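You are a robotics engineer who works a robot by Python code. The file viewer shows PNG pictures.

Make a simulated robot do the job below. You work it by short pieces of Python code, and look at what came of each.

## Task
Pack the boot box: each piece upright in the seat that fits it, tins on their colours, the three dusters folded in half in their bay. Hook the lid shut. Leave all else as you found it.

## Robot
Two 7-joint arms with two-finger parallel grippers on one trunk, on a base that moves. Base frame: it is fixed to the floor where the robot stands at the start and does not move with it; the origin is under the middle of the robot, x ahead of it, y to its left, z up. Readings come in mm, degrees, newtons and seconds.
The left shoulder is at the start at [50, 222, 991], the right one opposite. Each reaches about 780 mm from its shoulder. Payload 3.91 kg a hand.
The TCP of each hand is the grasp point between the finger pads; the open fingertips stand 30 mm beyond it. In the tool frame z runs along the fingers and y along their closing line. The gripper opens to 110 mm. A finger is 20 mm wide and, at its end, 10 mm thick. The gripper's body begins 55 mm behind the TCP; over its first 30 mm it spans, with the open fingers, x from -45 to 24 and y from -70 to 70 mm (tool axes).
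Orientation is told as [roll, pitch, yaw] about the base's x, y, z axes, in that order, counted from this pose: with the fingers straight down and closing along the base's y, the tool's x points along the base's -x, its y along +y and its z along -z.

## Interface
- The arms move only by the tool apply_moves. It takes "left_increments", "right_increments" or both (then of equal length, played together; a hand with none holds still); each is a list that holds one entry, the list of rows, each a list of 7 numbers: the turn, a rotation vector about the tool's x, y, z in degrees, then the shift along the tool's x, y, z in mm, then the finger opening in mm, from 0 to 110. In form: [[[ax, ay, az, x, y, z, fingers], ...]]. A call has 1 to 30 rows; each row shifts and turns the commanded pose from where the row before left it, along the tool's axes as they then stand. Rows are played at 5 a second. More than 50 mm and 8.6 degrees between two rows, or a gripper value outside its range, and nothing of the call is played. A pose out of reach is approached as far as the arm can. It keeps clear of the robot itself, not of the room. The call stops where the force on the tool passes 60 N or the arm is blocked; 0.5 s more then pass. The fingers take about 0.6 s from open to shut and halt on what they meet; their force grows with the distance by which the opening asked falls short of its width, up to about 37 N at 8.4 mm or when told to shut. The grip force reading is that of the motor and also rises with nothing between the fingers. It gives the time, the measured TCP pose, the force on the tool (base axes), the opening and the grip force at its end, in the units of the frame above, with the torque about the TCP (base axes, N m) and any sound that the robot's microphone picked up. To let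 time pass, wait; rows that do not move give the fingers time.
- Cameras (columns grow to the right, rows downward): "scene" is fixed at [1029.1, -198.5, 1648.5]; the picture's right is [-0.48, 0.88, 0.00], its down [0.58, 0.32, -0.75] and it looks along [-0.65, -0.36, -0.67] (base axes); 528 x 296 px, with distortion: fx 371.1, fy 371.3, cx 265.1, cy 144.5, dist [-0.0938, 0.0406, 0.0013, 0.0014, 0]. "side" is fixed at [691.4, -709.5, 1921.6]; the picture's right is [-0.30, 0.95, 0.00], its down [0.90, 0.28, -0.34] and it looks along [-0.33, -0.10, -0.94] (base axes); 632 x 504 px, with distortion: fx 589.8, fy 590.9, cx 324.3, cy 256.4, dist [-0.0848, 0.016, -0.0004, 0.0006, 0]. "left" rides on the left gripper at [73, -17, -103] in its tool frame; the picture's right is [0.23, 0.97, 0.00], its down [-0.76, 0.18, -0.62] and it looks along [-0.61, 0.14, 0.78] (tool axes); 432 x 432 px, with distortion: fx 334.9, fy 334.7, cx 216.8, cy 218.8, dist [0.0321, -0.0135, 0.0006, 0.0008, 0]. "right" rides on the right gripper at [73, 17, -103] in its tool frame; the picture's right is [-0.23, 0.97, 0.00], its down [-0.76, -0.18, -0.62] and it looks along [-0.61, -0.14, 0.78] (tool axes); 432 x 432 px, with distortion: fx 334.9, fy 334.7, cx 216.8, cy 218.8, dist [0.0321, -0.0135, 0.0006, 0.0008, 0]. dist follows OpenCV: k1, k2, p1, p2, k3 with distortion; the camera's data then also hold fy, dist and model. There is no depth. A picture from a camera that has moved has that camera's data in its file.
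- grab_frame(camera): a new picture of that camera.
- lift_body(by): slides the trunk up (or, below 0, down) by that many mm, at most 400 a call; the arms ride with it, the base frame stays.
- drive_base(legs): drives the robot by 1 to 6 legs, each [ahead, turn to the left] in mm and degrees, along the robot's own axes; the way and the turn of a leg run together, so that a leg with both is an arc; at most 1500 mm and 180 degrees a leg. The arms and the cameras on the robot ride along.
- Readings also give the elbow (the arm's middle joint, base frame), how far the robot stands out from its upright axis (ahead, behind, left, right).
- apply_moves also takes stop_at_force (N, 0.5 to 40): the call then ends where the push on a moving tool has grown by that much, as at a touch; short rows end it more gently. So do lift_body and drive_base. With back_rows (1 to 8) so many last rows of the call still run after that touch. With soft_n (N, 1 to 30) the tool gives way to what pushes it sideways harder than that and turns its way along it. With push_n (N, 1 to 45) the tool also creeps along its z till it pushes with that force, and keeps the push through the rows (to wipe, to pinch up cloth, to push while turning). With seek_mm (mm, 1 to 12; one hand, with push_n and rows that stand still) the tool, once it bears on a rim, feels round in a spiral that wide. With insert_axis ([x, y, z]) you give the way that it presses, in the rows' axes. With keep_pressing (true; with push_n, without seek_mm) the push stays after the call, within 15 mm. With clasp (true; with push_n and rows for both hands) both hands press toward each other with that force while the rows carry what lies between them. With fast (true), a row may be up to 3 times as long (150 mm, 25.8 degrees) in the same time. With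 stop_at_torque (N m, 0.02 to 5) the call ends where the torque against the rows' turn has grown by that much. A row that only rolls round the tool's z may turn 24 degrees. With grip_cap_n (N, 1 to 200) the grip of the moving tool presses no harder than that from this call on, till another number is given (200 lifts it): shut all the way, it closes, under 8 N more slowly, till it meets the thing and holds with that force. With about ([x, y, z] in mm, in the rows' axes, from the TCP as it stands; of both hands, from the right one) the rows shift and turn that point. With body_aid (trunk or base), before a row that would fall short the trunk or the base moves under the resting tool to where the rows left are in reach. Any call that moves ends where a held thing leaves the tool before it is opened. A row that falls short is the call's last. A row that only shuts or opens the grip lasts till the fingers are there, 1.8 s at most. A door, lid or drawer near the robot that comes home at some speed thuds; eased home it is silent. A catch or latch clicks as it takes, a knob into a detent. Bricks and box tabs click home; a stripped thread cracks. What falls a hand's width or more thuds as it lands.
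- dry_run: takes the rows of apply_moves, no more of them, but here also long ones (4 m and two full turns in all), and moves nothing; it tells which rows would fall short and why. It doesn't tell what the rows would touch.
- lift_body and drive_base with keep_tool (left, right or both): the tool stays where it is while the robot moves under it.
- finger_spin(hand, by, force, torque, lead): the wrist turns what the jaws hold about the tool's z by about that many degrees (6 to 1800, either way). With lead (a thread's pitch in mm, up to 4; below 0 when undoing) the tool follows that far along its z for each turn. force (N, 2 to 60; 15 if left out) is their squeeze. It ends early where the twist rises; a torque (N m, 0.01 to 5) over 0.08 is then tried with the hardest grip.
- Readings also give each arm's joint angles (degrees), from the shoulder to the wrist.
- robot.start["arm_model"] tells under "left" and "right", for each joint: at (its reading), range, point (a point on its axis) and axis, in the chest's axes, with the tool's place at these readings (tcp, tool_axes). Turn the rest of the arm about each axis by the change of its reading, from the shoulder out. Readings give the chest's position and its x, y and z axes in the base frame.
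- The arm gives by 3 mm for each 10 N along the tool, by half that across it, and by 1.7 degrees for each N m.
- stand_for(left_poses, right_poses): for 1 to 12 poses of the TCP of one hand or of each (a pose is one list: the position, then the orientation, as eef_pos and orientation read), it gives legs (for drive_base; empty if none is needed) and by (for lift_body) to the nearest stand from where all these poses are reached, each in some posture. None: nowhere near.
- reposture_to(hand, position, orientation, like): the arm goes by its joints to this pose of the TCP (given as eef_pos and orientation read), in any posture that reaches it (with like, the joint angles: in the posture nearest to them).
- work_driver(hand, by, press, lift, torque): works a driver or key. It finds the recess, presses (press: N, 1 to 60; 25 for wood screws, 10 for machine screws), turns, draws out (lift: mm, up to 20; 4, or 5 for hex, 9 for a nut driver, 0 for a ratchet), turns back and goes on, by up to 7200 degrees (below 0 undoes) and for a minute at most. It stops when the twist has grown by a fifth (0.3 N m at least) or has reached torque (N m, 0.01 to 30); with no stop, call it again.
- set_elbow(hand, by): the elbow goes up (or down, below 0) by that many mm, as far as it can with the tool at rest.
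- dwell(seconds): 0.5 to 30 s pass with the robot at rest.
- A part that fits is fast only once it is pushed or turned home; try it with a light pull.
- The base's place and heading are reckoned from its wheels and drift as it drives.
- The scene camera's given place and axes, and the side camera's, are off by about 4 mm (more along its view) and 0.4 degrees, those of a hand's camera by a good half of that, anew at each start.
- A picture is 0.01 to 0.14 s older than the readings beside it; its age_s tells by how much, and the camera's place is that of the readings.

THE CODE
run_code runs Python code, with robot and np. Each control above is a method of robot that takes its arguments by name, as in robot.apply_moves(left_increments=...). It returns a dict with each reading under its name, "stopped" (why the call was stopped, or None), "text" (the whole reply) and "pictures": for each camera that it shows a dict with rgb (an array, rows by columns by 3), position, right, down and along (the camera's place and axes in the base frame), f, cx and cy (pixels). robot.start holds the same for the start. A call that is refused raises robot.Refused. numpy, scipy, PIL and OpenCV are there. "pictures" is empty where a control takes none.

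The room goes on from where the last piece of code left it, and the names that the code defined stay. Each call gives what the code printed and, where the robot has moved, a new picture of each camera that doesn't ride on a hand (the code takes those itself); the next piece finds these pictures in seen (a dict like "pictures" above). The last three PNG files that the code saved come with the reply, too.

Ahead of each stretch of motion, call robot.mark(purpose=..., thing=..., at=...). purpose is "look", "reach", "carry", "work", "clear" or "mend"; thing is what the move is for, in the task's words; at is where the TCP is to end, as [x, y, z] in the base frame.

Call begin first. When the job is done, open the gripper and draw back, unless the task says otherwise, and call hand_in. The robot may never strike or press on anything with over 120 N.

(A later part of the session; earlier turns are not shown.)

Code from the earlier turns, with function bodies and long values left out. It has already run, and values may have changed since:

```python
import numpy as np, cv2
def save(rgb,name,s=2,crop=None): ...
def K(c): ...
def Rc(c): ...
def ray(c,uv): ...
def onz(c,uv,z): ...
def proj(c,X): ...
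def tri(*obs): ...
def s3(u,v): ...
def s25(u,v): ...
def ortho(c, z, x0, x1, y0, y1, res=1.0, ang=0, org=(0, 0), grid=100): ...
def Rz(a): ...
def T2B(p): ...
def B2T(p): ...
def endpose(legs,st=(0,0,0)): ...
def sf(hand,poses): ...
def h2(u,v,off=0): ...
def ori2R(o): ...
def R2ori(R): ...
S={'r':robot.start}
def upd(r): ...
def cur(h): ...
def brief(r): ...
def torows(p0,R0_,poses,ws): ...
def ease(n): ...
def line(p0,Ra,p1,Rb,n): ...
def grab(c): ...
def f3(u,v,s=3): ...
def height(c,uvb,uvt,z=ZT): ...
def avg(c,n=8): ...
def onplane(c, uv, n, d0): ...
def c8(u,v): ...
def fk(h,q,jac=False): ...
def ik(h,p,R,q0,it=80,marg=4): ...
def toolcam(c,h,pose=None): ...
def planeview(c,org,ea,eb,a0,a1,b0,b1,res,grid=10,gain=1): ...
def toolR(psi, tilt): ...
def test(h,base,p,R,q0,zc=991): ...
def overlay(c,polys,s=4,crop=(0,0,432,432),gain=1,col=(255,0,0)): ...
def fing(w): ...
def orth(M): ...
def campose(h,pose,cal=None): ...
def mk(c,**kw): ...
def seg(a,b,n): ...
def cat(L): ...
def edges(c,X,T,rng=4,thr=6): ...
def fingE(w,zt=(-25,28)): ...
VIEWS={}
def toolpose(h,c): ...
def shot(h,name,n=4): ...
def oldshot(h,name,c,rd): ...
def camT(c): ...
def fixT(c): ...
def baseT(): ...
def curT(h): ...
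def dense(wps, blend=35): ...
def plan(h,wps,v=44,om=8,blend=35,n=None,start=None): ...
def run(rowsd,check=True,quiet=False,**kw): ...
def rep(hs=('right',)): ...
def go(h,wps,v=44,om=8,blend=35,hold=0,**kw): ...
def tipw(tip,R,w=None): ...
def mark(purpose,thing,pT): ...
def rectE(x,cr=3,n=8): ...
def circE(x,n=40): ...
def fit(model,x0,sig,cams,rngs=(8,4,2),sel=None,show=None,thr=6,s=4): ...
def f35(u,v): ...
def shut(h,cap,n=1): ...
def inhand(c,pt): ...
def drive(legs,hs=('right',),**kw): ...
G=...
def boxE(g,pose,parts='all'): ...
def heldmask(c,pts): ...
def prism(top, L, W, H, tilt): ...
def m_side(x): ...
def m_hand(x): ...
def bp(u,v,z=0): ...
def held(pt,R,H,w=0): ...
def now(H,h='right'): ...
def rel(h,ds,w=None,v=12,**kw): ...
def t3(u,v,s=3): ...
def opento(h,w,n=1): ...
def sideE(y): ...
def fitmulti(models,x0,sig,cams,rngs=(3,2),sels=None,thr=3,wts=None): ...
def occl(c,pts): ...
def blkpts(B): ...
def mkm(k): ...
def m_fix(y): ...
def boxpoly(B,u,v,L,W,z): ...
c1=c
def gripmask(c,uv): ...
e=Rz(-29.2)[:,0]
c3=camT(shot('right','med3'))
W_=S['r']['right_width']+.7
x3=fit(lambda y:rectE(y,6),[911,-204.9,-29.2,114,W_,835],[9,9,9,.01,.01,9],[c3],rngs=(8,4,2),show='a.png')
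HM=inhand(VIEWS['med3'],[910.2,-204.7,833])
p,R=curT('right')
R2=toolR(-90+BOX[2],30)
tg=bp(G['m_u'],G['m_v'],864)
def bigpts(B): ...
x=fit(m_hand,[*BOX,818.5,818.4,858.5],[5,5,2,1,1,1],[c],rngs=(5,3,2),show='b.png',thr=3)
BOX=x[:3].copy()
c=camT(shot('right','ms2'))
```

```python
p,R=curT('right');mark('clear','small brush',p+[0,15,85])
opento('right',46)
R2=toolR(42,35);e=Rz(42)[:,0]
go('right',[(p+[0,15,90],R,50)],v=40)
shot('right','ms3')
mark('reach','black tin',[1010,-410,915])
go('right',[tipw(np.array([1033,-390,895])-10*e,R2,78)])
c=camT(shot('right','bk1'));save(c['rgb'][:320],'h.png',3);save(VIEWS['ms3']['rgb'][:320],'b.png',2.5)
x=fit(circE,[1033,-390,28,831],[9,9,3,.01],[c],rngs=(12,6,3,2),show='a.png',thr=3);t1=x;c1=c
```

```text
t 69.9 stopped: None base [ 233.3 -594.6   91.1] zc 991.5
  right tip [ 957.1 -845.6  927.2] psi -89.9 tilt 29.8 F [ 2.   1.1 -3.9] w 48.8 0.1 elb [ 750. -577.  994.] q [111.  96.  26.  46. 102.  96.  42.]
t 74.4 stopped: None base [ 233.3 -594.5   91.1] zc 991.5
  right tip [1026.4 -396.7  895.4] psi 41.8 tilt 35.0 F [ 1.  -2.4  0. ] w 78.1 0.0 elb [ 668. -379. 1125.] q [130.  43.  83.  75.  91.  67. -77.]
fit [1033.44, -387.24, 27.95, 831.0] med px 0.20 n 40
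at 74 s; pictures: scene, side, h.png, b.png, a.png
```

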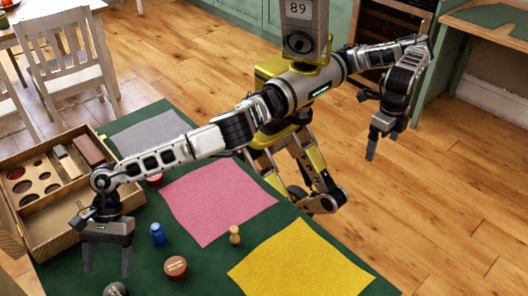

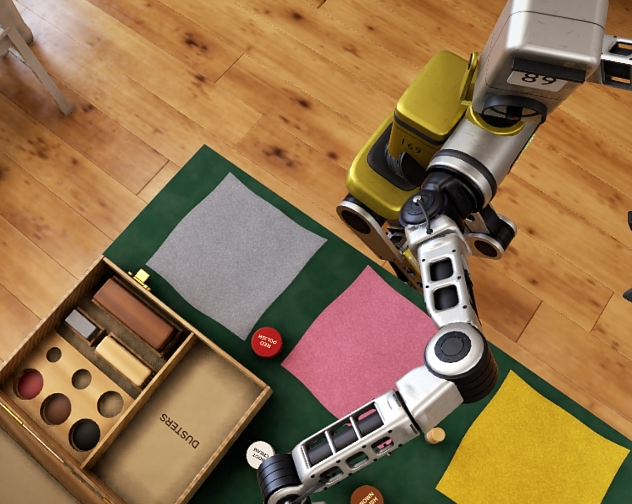

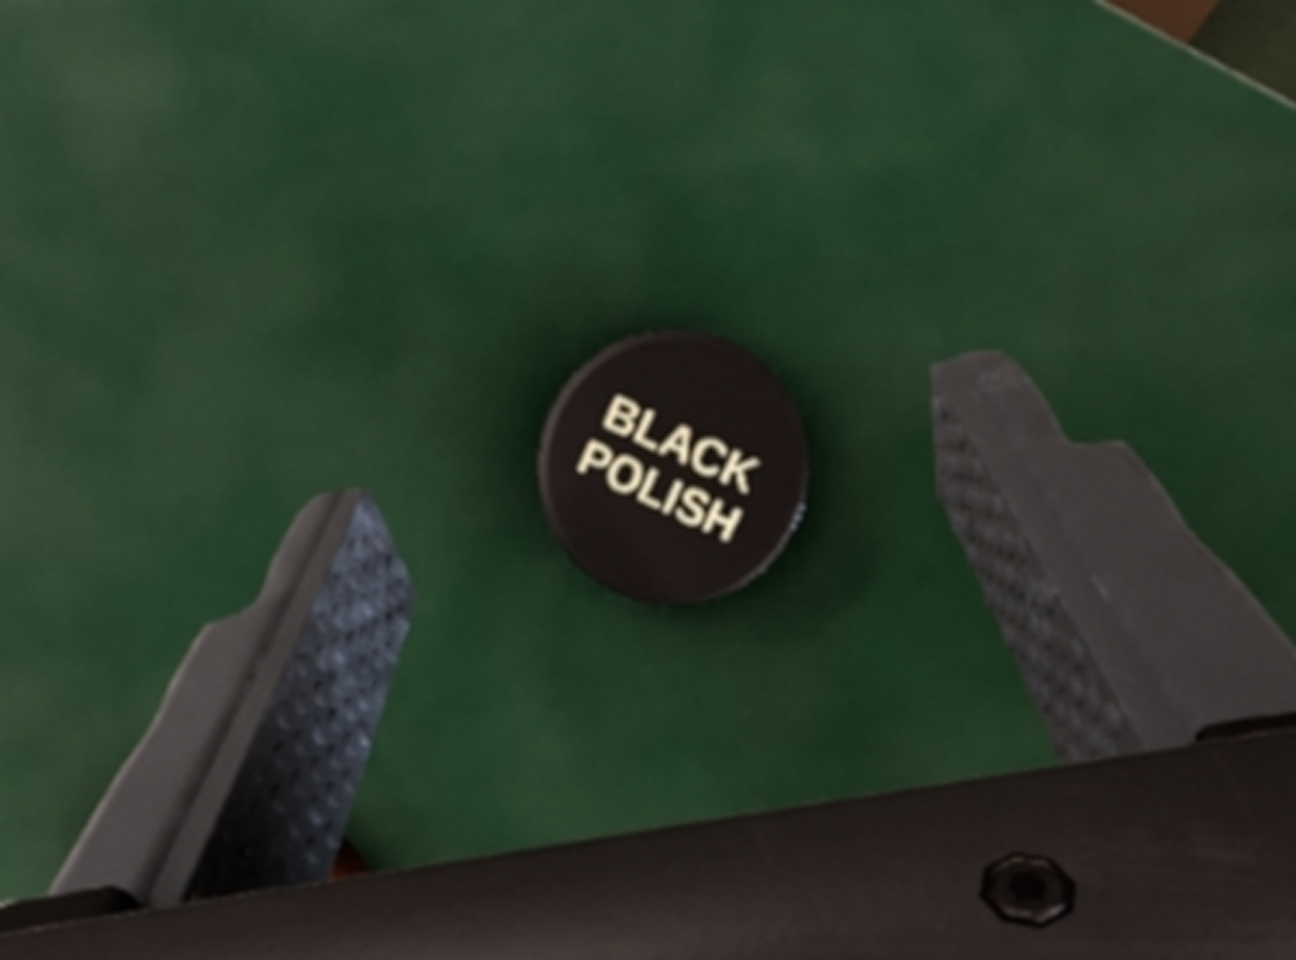

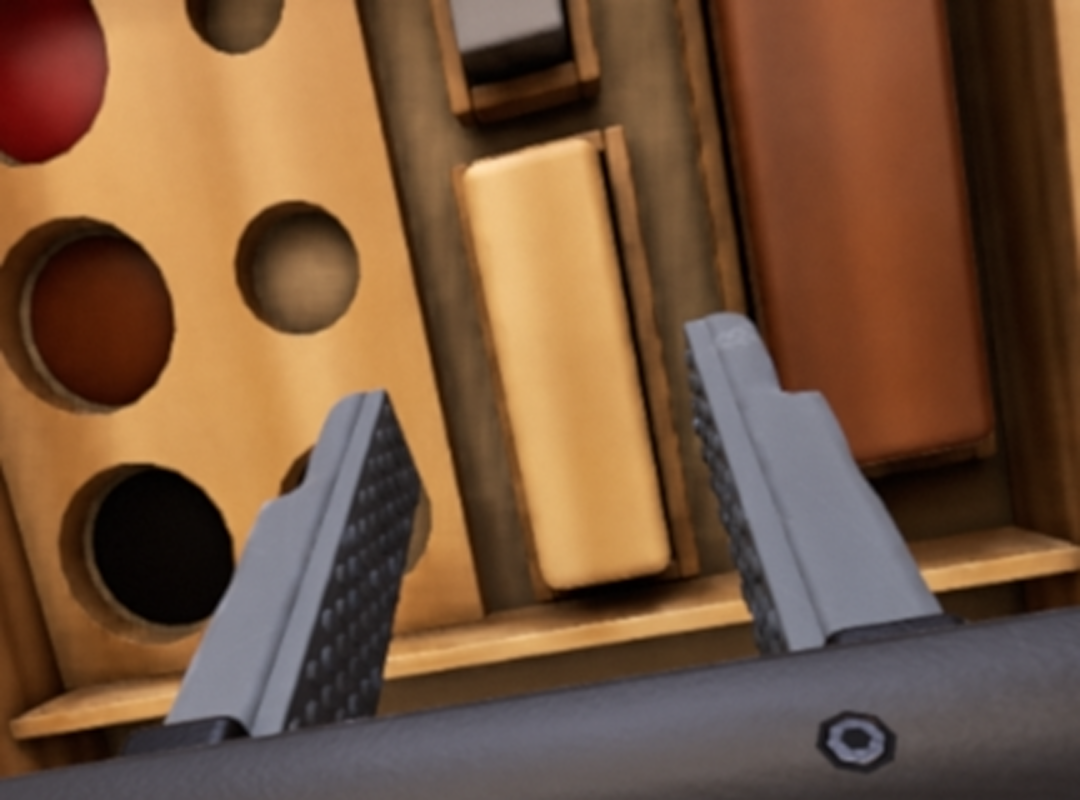

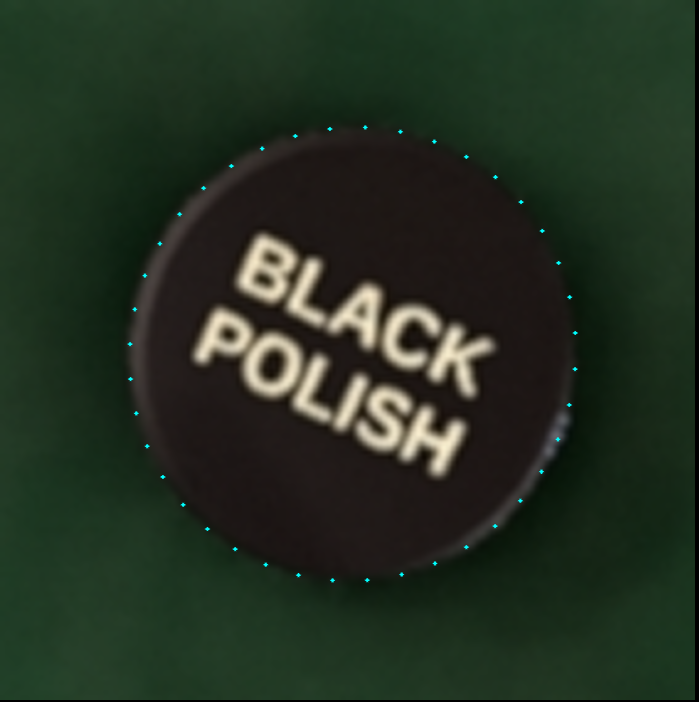

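```python
R=toolR(42,35);e=Rz(42)[:,0]
wp=tipw(np.array([t1[0],t1[1],818])+2*e,R,70);mark('reach','black tin',wp[0])
go('right',[(wp[0]+[0,0,30],R,74),wp],v=30)
shut('right',25)
c3=camT(shot('right','bk2'));save(c3['rgb'][:320],'h.png',3)
x3=fit(circE,[t1[0],t1[1],(S['r']['right_width']+.6)/2,831],[5,5,.01,9],[c3],rngs=(8,4,2),show='a.png',thr=2)
HT=inhand(VIEWS['bk2'],[x3[0],x3[1],x3[3]]);print(HT)
```

```text
t 75.8 stopped: None base [ 233.3 -594.5   91.1] zc 991.5
  right tip [1035.1 -386.   818. ] psi 41.8 tilt 35.0 F [ 0.8 -3.  -1.8] w 68.8 0.1 elb [ 685. -381. 1095.] q [124.  48.  95.  74.  95.  58. -82.]
t 76.9 stopped: None base [ 233.3 -594.5   91.1] zc 991.5
  right tip [1034.8 -386.5  818.3] psi 41.7 tilt 35.0 F [ 0.3 -3.  -0.7] w 55.5 21.6 elb [ 684. -381. 1095.] q [124.  48.  95.  74.  95.  58. -82.]
fit [1033.8, -387.05, 28.05, 825.91] med px 0.24 n 23
[ 3.6 -0.3 23.4]
at 77 s; pictures: scene, side, h.png, a.png
```

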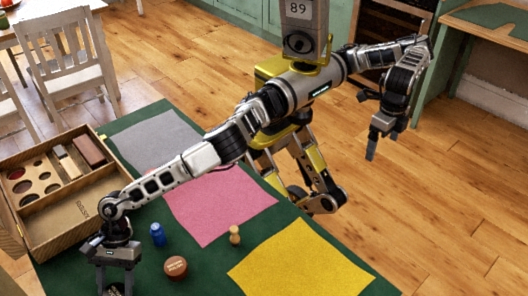

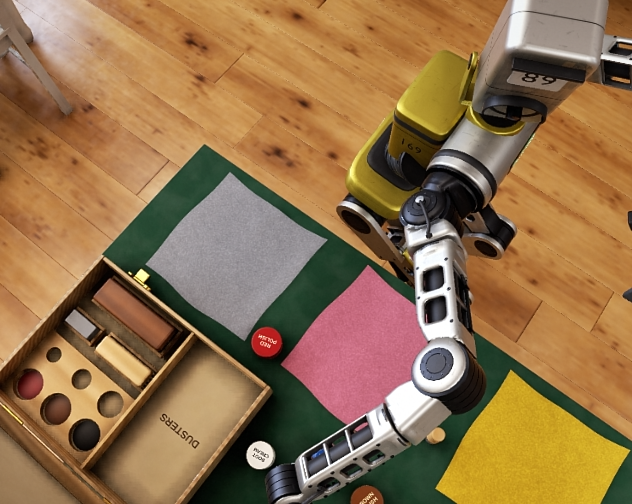

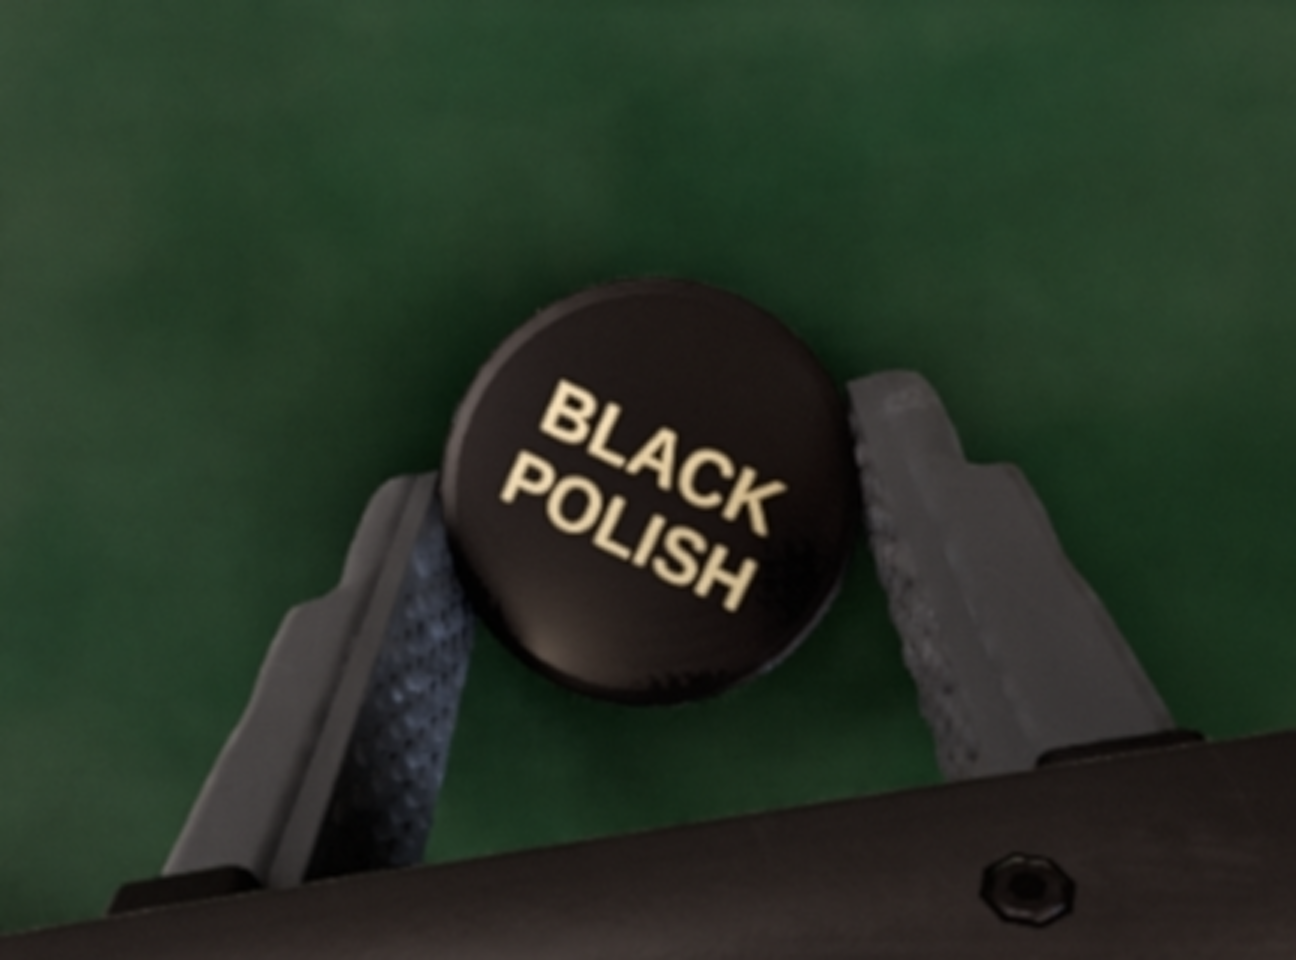

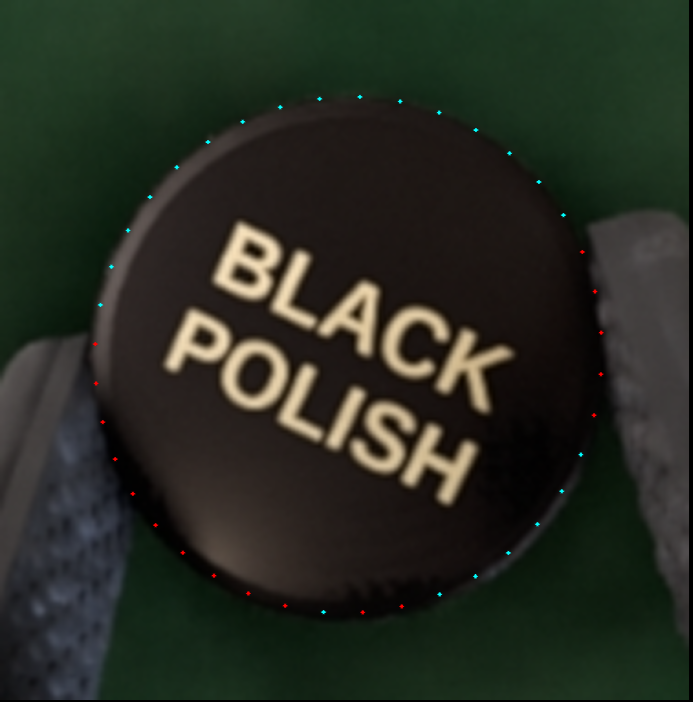

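```python
HT=inhand(VIEWS['bk2'],[1033.4,-387.3,828])
p,R=curT('right');R=toolR(42,35)
mark('carry','black tin',held(bp(G['t_u'],G['t_p'],840),R,HT)[0])
go('right',[(p+[0,0,80],R,0),tipw([1070,-560,905],R,0)],blend=45)
drive([[-275,-1.1]])
c=camT(shot('right','bk3'))
def cyl(top,r,H,tilt):
    R=toolR(0,tilt);return np.array([top+R.T@[r*np.cos(a),r*np.sin(a),-k*H] for a in np.arange(24)*np.pi/12 for k in(0,1)])
heldmask(c,cyl(HT,28.5,32,35))
def medpts(B): return [Rz(B[2])@[G['m_u']+a*19,G['m_v']+b*58,z]+[B[0],B[1],0] for a in(1,-1) for b in(1,-1) for z in(822,847)]
def occs(c): occl(c,blkpts(BOX));occl(c,bigpts(BOX));occl(c,medpts(BOX))
occs(c)
x=fit(m_hand,[*BOX,818.5,818.4,858.5],[8,8,2,1,1,1],[c],rngs=(8,5,3,2),show='b.png',thr=3);BOX=x[:3].copy()
save(c['rgb'][:320],'h.png',3)
```

```text
t 78.9 stopped: None base [ 233.3 -594.5   91.1] zc 991.5
  right tip [1069.9 -559.2  905.6] psi 42.6 tilt 35.1 F [-0.3 -0.1 -1.3] w 55.5 22.3 elb [ 731. -492. 1094.] q [152.  65.  52.  54.  95.  80. -82.]
t 81.1 stopped: None base [ 235.3 -867.8   90.3] zc 991.5
  right tip [1073.1 -848.5  905. ] psi 41.5 tilt 35.0 F [ 1.1 -1.7 -1.7] w 55.5 21.8 elb [ 734. -775. 1093.] q [152.  66.  52.  54.  95.  80. -82.]
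fit [988.31, -900.26, -0.17, 819.93, 818.4, 857.82] med px 0.25 n 81
at 81 s; pictures: scene, side, b.png, h.png
```

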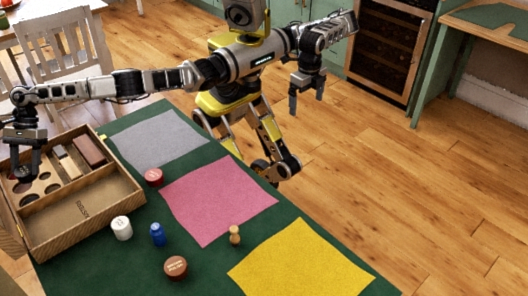

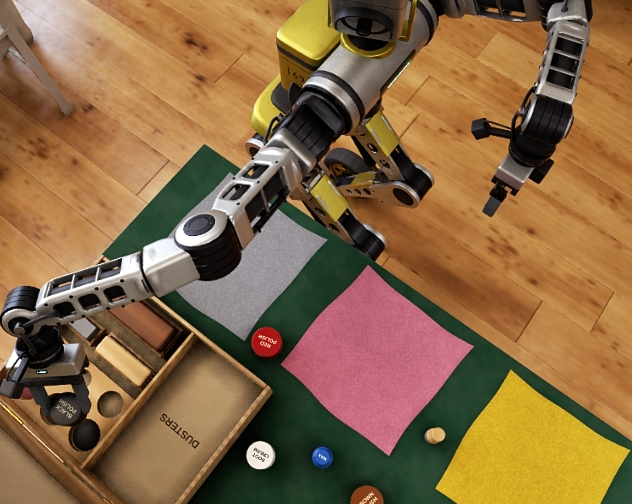

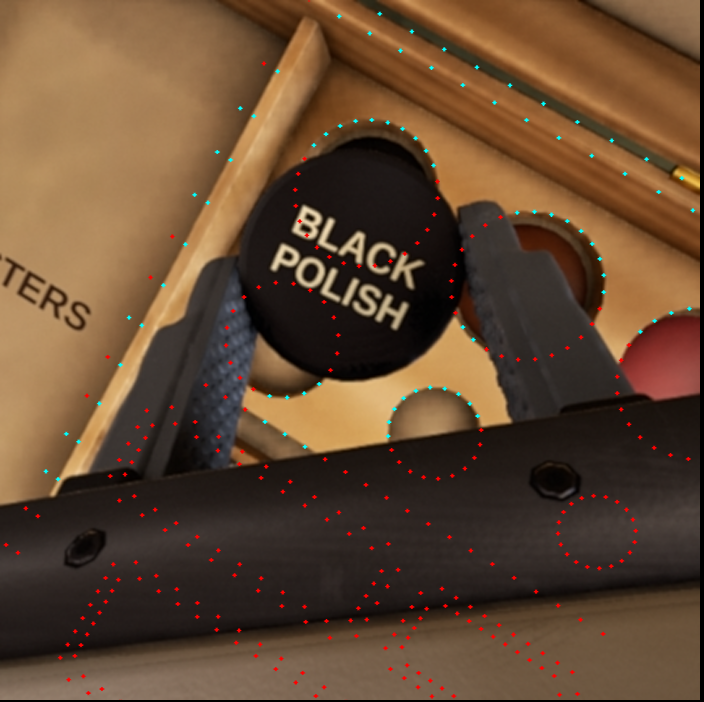

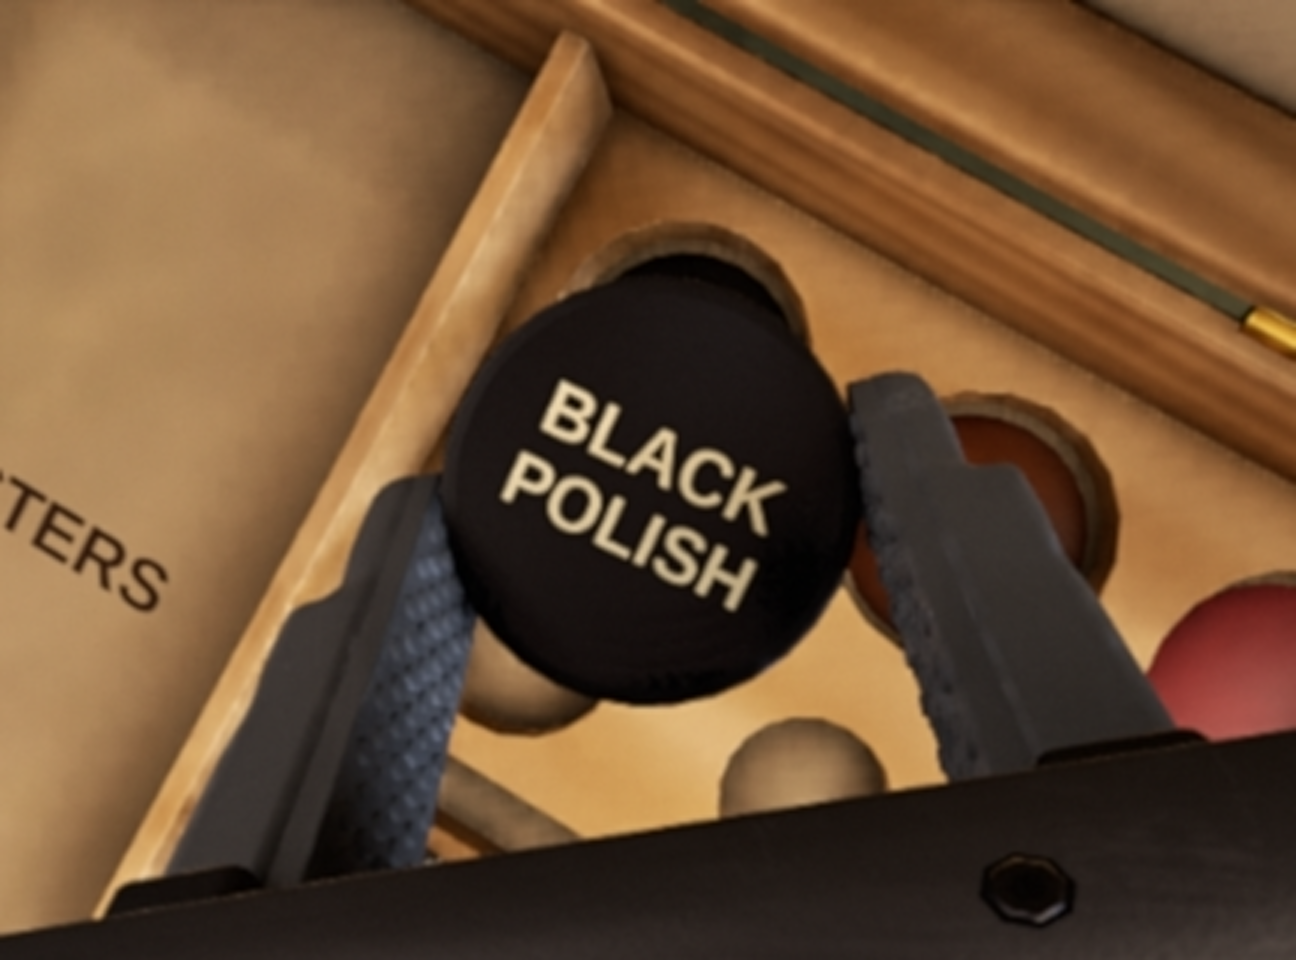

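```python
def holesE(x):
    L=[];g=G
    for i,r in enumerate((g['r1'],g['r2'],g['r3'])):
        L.append(circE([g['t_u'],(1-i)*g['t_p'],g['t_r'],x[3]],64));L.append(circE([g['r_u'],(1-i)*g['t_p'],r,x[3]],40))
    L.append(seg([g['bf'],-105,x[3]],[g['bf'],100,x[3]],20))
    X,T=cat(L);R=Rz(x[2]);return X@R.T+[x[0],x[1],0],T@R.T
x=fit(holesE,[*BOX,818.7],[5,5,.3,1],[c],rngs=(3,2),show='b.png',thr=3);BOX=x[:3].copy()
def tobox(p): return Rz(-BOX[2])@(np.array(p)-[BOX[0],BOX[1],0])
print('corner',tobox(onz(c,t3(612,103),818.7)),'div top',tobox(onz(c,t3(585,38),856)),tobox(onz(c,t3(565,30),856)),tobox(onz(c,t3(98,915),856)))
def heldfit(name,H,r,tilt,show=None,rs=.01,zs=5):
    cc=mk(VIEWS[name],**campose('right',(np.zeros(3),toolR(0,tilt))));cc.pop('mask',None);h=toolR(0,tilt)@H
    x=fit(lambda y:circE(y,60),[h[0],h[1],r,h[2]],[3,3,rs,zs],[cc],rngs=(4,2),show=show,thr=4);return toolR(0,tilt).T@[x[0],x[1],x[3]]
H2=heldfit('bk3',HT,28,35,'a.png');print(toolR(0,35)@HT,toolR(0,35)@H2)
print(bp(G['t_u'],G['t_p']))
```

```text
fit [988.28, -900.29, -0.21, 819.92] med px 0.20 n 86
corner [155.6 117.  818.7] div top [150.9 113.1 856. ] [150.4 117.2 856. ] [-47.5 115.4 856. ]
fit [15.74, 0.09, 28.0, -14.69] med px 0.20 n 42
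[ 15.9   0.4 -15. ] [ 15.7   0.1 -14.7]
[1103.2 -825.     0. ]
at 81 s; pictures: b.png, a.png
```

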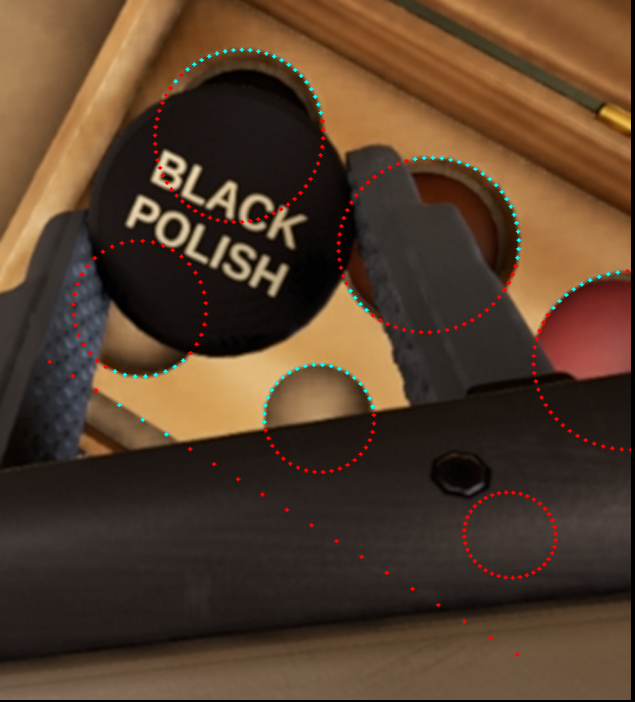

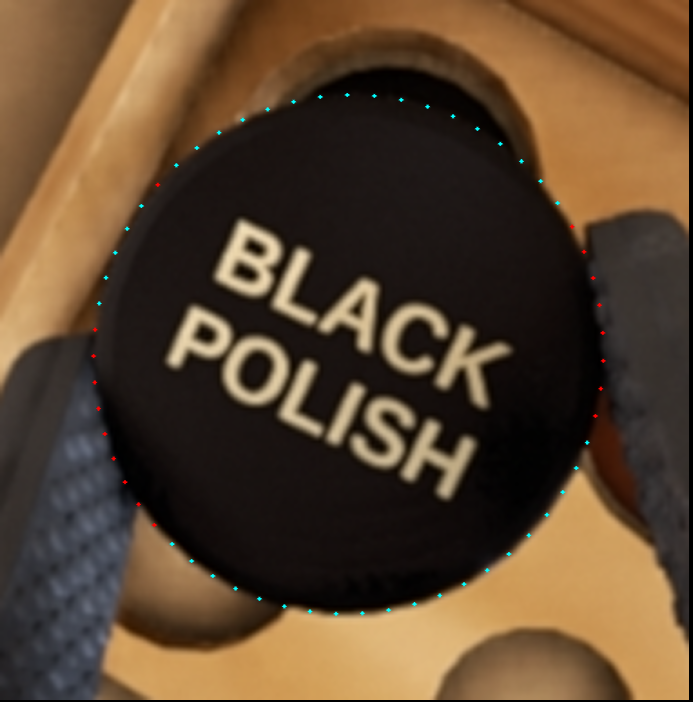

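```python
HT=H2
def overhole(name,H,r,Ht,tilt,uv,placed=(),show='b.png'):
    c=camT(shot('right',name));heldmask(c,cyl(H,r+.5,Ht,tilt));occs(c)
    for (a,b,rr,zt) in placed: occl(c,[bp(a+(rr+2.5)*np.cos(t),b+(rr+2.5)*np.sin(t),z) for t in np.arange(20)*np.pi/10 for z in(819,zt)])
    x=fit(holesE,[*BOX,819.3],[4,4,.15,.7],[c],rngs=(5,3,2),show=show,thr=3)
    seat=Rz(x[2])@[uv[0],uv[1],0]+[x[0],x[1],0];hp=c['pose'][0]+c['pose'][1]@H;d=(seat-hp)*[1,1,0];print('held',hp,'seat',seat,'d',d);return d
R=toolR(42,35);uv=(G['t_u'],G['t_p']);tg=bp(*uv,858)
go('right',[held(tg+[0,0,35],R,HT),held(tg,R,HT)],v=25,blend=25)
d=overhole('bk4',HT,28,33,35,uv)
```

```text
t 82.7 stopped: None base [ 235.4 -868.2   90.3] zc 991.5
  right tip [1104.8 -824.8  848. ] psi 42.1 tilt 34.8 F [-0.6  0.1  0.4] w 55.5 22.2 elb [ 748. -793. 1052.] q [150.  74.  59.  40.  94.  73. -77.]
fit [987.63, -901.89, 0.2, 819.33] med px 0.24 n 24
held [1103.5 -826.   857.9] seat [1102.  -825.8    0. ] d [-1.5  0.2 -0. ]
at 83 s; pictures: scene, side, b.png
```

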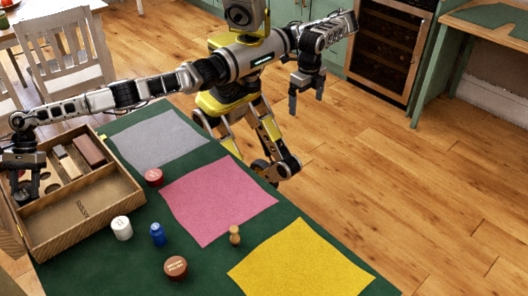

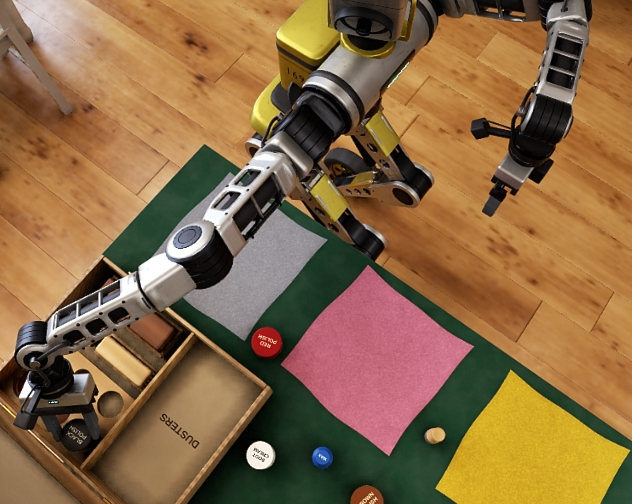

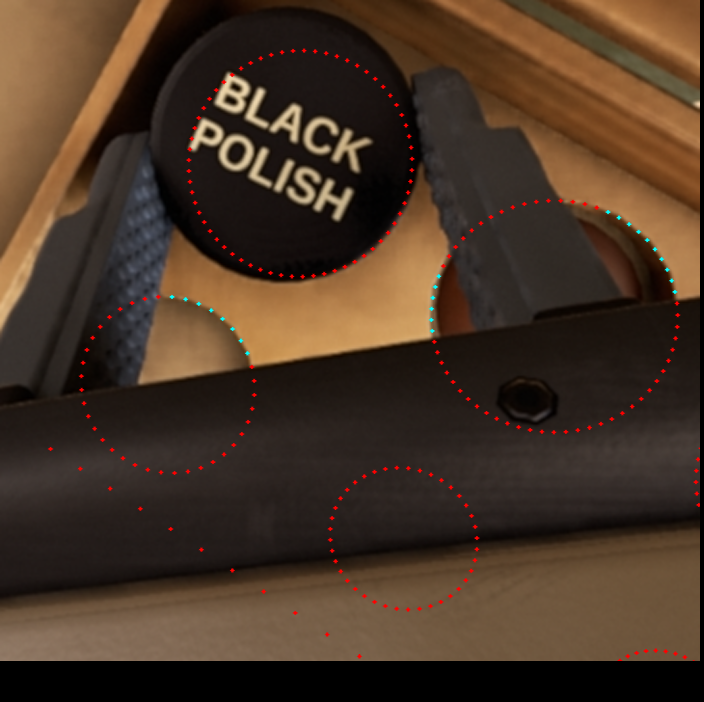

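```python
rel('right',[[-1.2,.4,-2],[0,0,-21]],v=6,stop_at_force=6)
print(now(HT),S['r']['right_wrist_torque'])
c=camT(shot('right','bk5'));save(c['rgb'][:320],'h.png',3)
```

```text
t 84.7 stopped: stopped in row 6 (right hand): the force on the tool changed by as much as was asked; the commanded pose now lies on the row's line, as far along as the tool got base [ 235.3 -868.2   90.3] zc 991.4
  right tip [1103.4 -823.9  829.8] psi 42.0 tilt 35.2 F [-0.1 -1.5 -0.6] w 55.5 21.6 elb [ 749. -792. 1049.] q [149.  75.  63.  42.  93.  70. -79.]
  > stopped in row 6 (right hand): the force on the tool changed by as much as was asked; the commanded pose now lies on the row's line, as far along as the tool got
[1102.3 -824.9  839.7] [0.08, -0.23, 0.08]
at 85 s; pictures: scene, side, h.png
```

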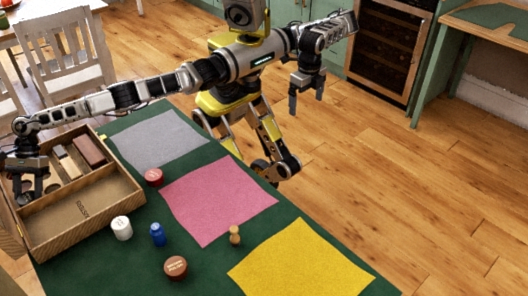

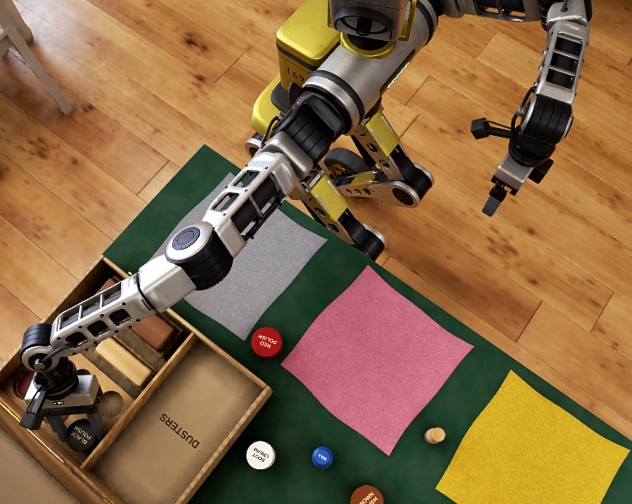

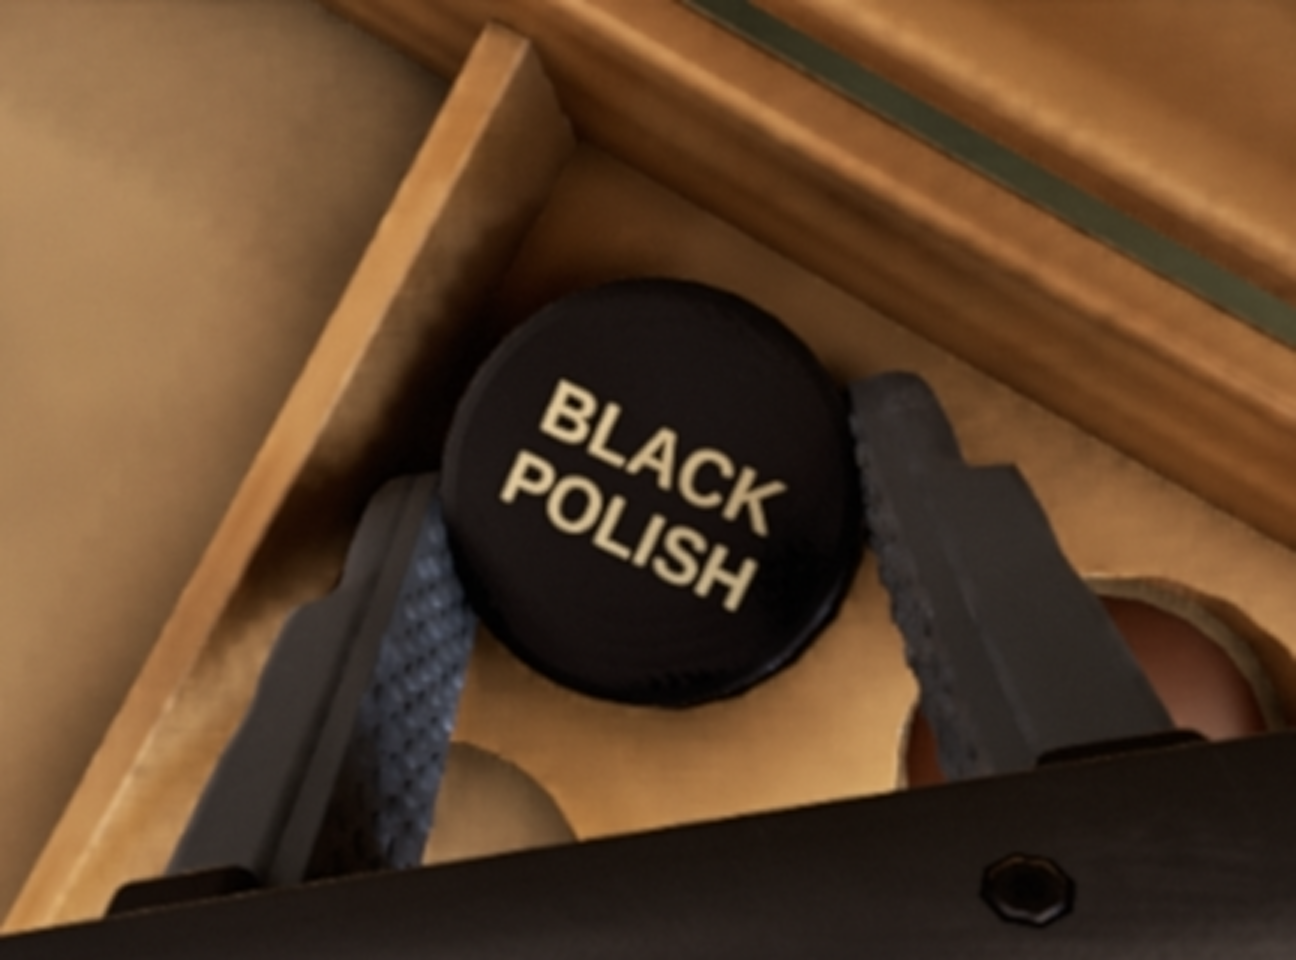

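```python
p,R=curT('right');e=Rz(42)[:,0];mark('clear','black tin',p+[0,0,75]-20*e)
opento('right',61)
go('right',[(p+[0,0,30],R,61),(p+[0,0,80]-20*e,R,66)],v=35,blend=15)
c=camT(shot('right','bk6'));save(c['rgb'][:320],'b.png',2.5)
R2=toolR(-60,35);e=Rz(-60)[:,0];mark('reach','red tin',[755,-650,920])
go('right',[tipw([930,-740,915],toolR(-25,35),72),tipw(np.array([763.5,-664,897])-10*e,R2,76)],blend=80)
c=camT(shot('right','rd1'));save(c['rgb'][:320],'h.png',3)
t1=fit(circE,[763.5,-664,28,828],[9,9,.01,5],[c],rngs=(12,6,3,2),show='a.png',thr=3)
```

```text
t 86.6 stopped: None base [ 235.3 -868.2   90.3] zc 991.5
  right tip [1088.8 -837.   909.7] psi 42.0 tilt 35.1 F [ 2.4 -2.3 -1.8] w 64.8 0.0 elb [ 740. -788. 1082.] q [154.  69.  48.  45.  96.  80. -76.]
t 90.4 stopped: None base [ 235.3 -868.2   90.3] zc 991.5
  right tip [ 759.  -655.2  896.7] psi -60.2 tilt 35.1 F [ 4.9  0.2 -0.7] w 76.6 0.0 elb [ 422. -521.  987.] q [ 88. -10.  72. 109.  59.  84.  48.]
fit [766.51, -669.15, 28.0, 831.14] med px 0.12 n 40
at 90 s; pictures: scene, side, b.png, h.png, a.png
```

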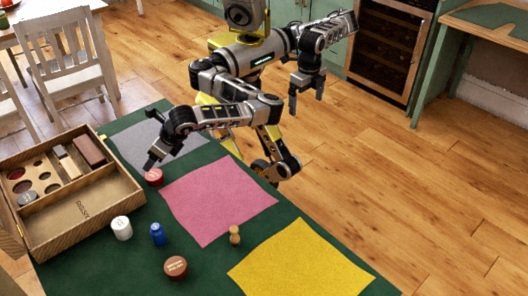

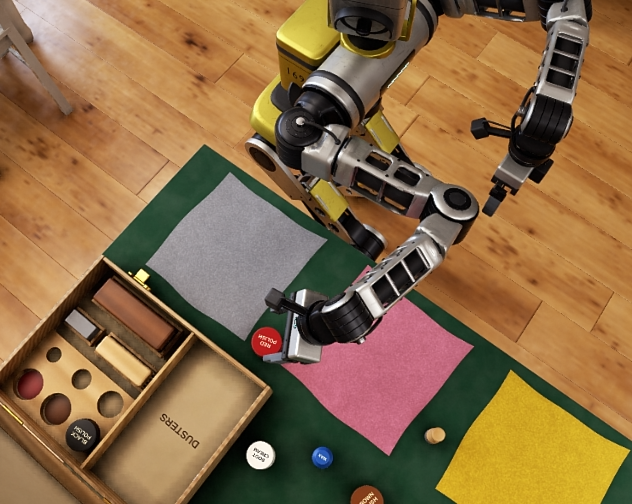

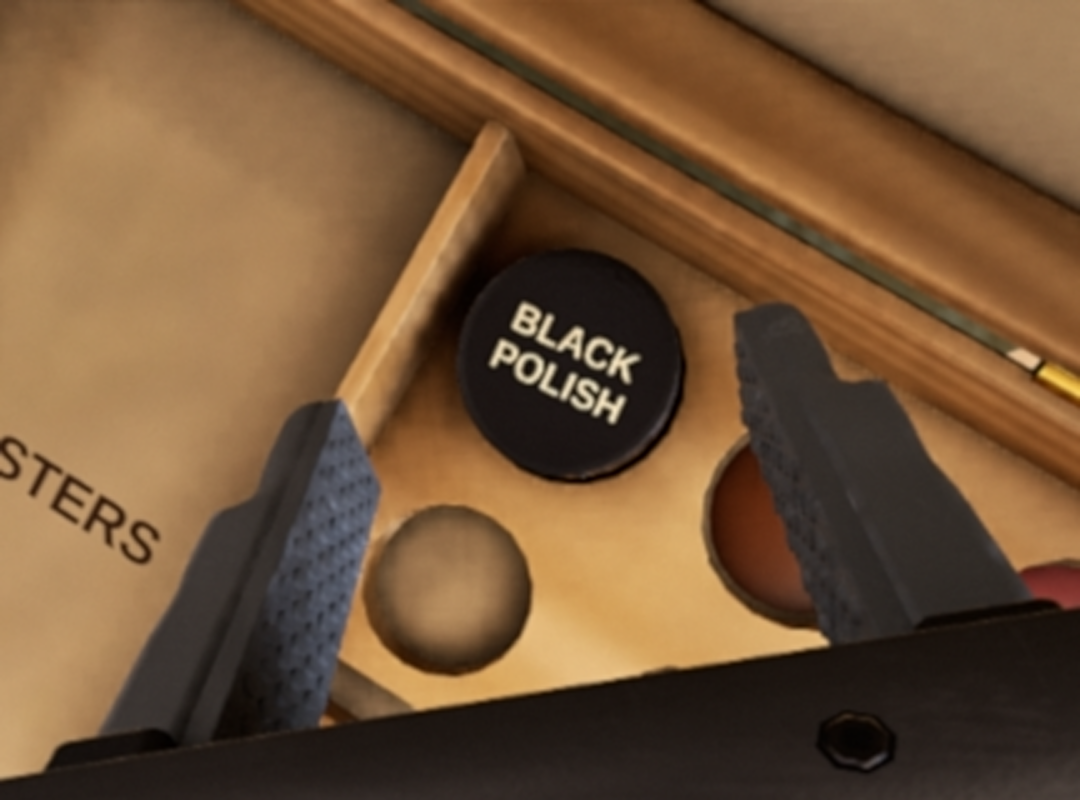

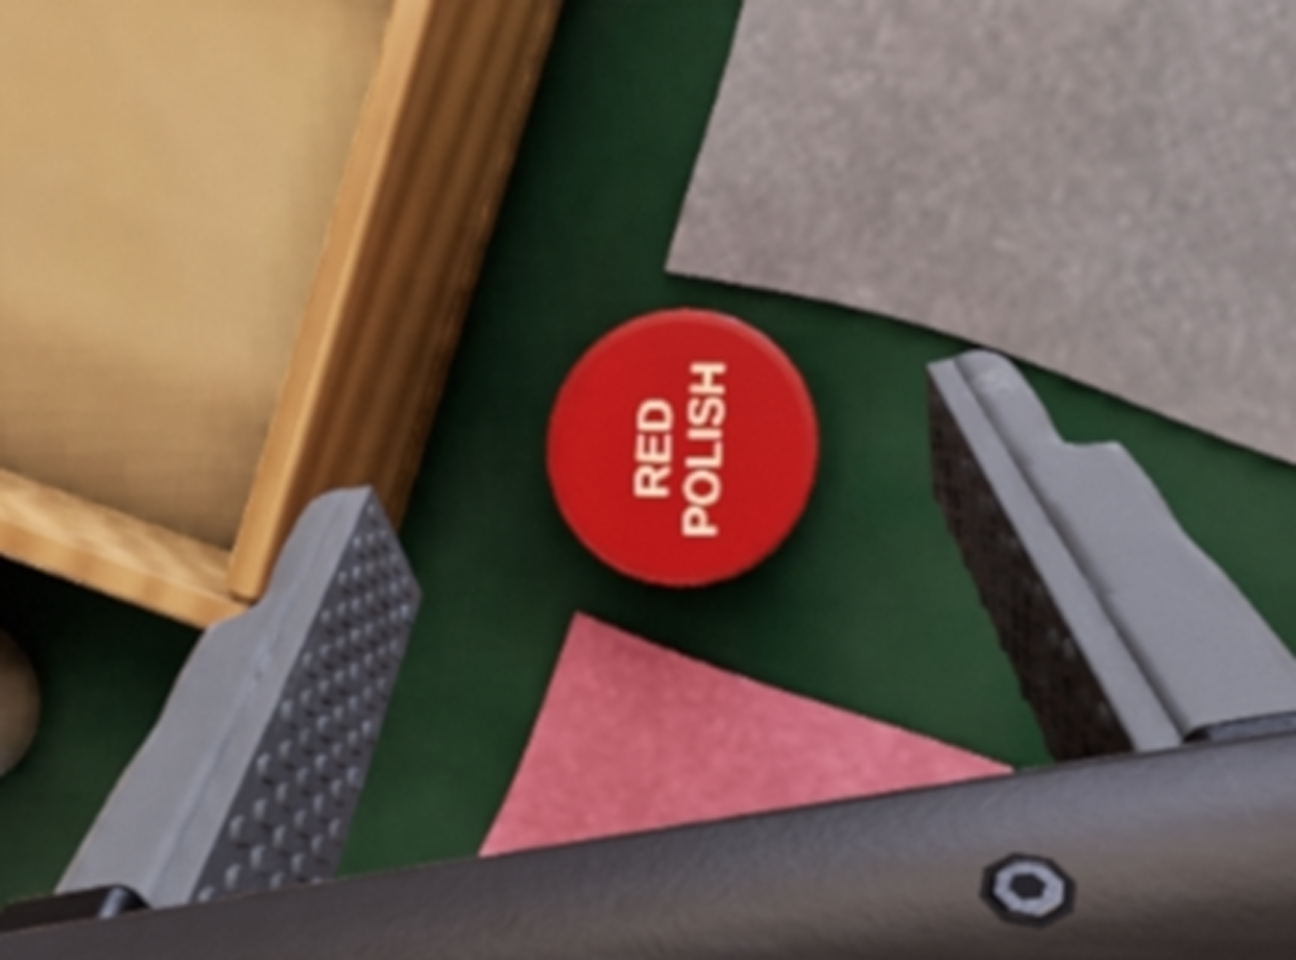

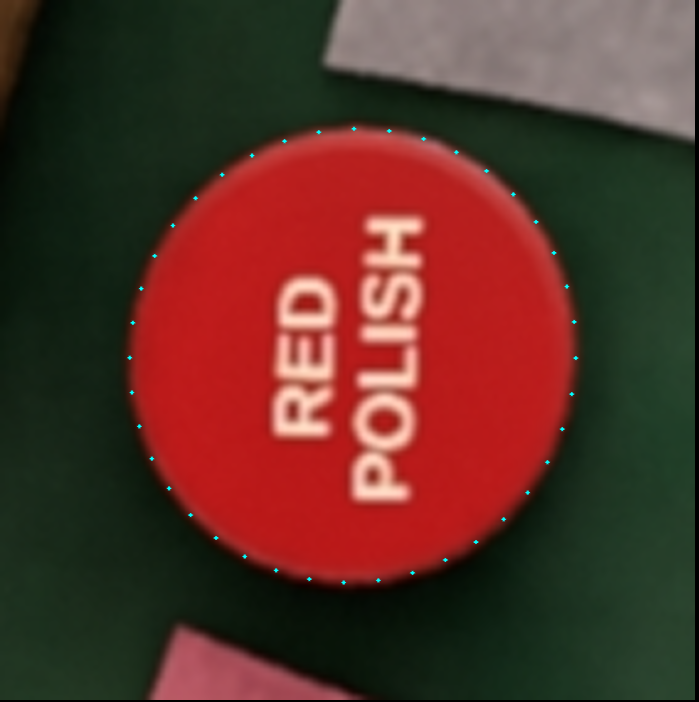

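```python
def pickcyl(name,thing,c,psi,tilt,ztip,w,cap,r,ztop,off=2):
    R=toolR(psi,tilt);e=Rz(psi)[:,0];wp=tipw(np.array([c[0],c[1],ztip])+off*e,R,w);mark('reach',thing,wp[0])
    go('right',[(wp[0]+[0,0,30],R,w+3),wp],v=30)
    shut('right',cap);cc=camT(shot('right',name))
    H=inhand(VIEWS[name],[c[0],c[1],ztop]);H2=heldfit(name,H,r,tilt,'a.png',zs=2);print('in hand',toolR(0,tilt)@H,toolR(0,tilt)@H2)
    return H2
HT=pickcyl('rd2','red tin',t1,-60,35,818,68,25,28,828)
assert 54<S['r']['right_width']<57
p,R=curT('right');R2=toolR(-42,35);uv=(G['t_u'],-G['t_p']);e=Rz(-42)[:,0]
mark('carry','red tin',held(bp(*uv,840),R2,HT)[0])
go('right',[(p+[0,0,95],R,0),held(bp(*uv,912)-34*e,R2,HT)],blend=50)
d=overhole('rd3',HT,28,33,35,uv,placed=[(G['t_u'],G['t_p'],28,842)])
save(VIEWS['rd3']['rgb'][:320],'h.png',3)
```

```text
t 91.8 stopped: None base [ 235.3 -868.2   90.3] zc 991.5
  right tip [ 767.2 -671.   817.2] psi -59.9 tilt 35.0 F [ 1.2  0.6 -0.7] w 67.7 0.1 elb [ 423. -525.  944.] q [ 80. -10.  80. 113.  70.  78.  49.]
t 92.7 stopped: None base [ 235.3 -868.2   90.3] zc 991.5
  right tip [ 767.1 -671.   817.3] psi -60.0 tilt 35.0 F [ 0.9  0.8 -0.9] w 55.5 21.5 elb [ 423. -525.  944.] q [ 80. -10.  80. 113.  70.  78.  49.]
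fit [15.0, 0.03, 28.0, -13.13] med px 0.15 n 44
in hand [ 15.3   0.8 -13.9] [ 15.    0.  -13.1]
t 96.2 stopped: None base [ 235.3 -868.2   90.3] zc 991.8
  right tip [1079.9 -953.7  899.6] psi -41.8 tilt 34.9 F [ 2.8  0.1 -2. ] w 55.5 22.0 elb [ 737. -728. 1045.] q [117.  66.  65.  54.  76.  62.  10.]
fit [987.94, -901.57, -0.09, 819.57] med px 0.18 n 40
held [1078.  -952.5  911.1] seat [1102.5 -977.4    0. ] d [ 24.5 -24.9  -0. ]
at 96 s; pictures: scene, side, a.png, b.png, h.png
```

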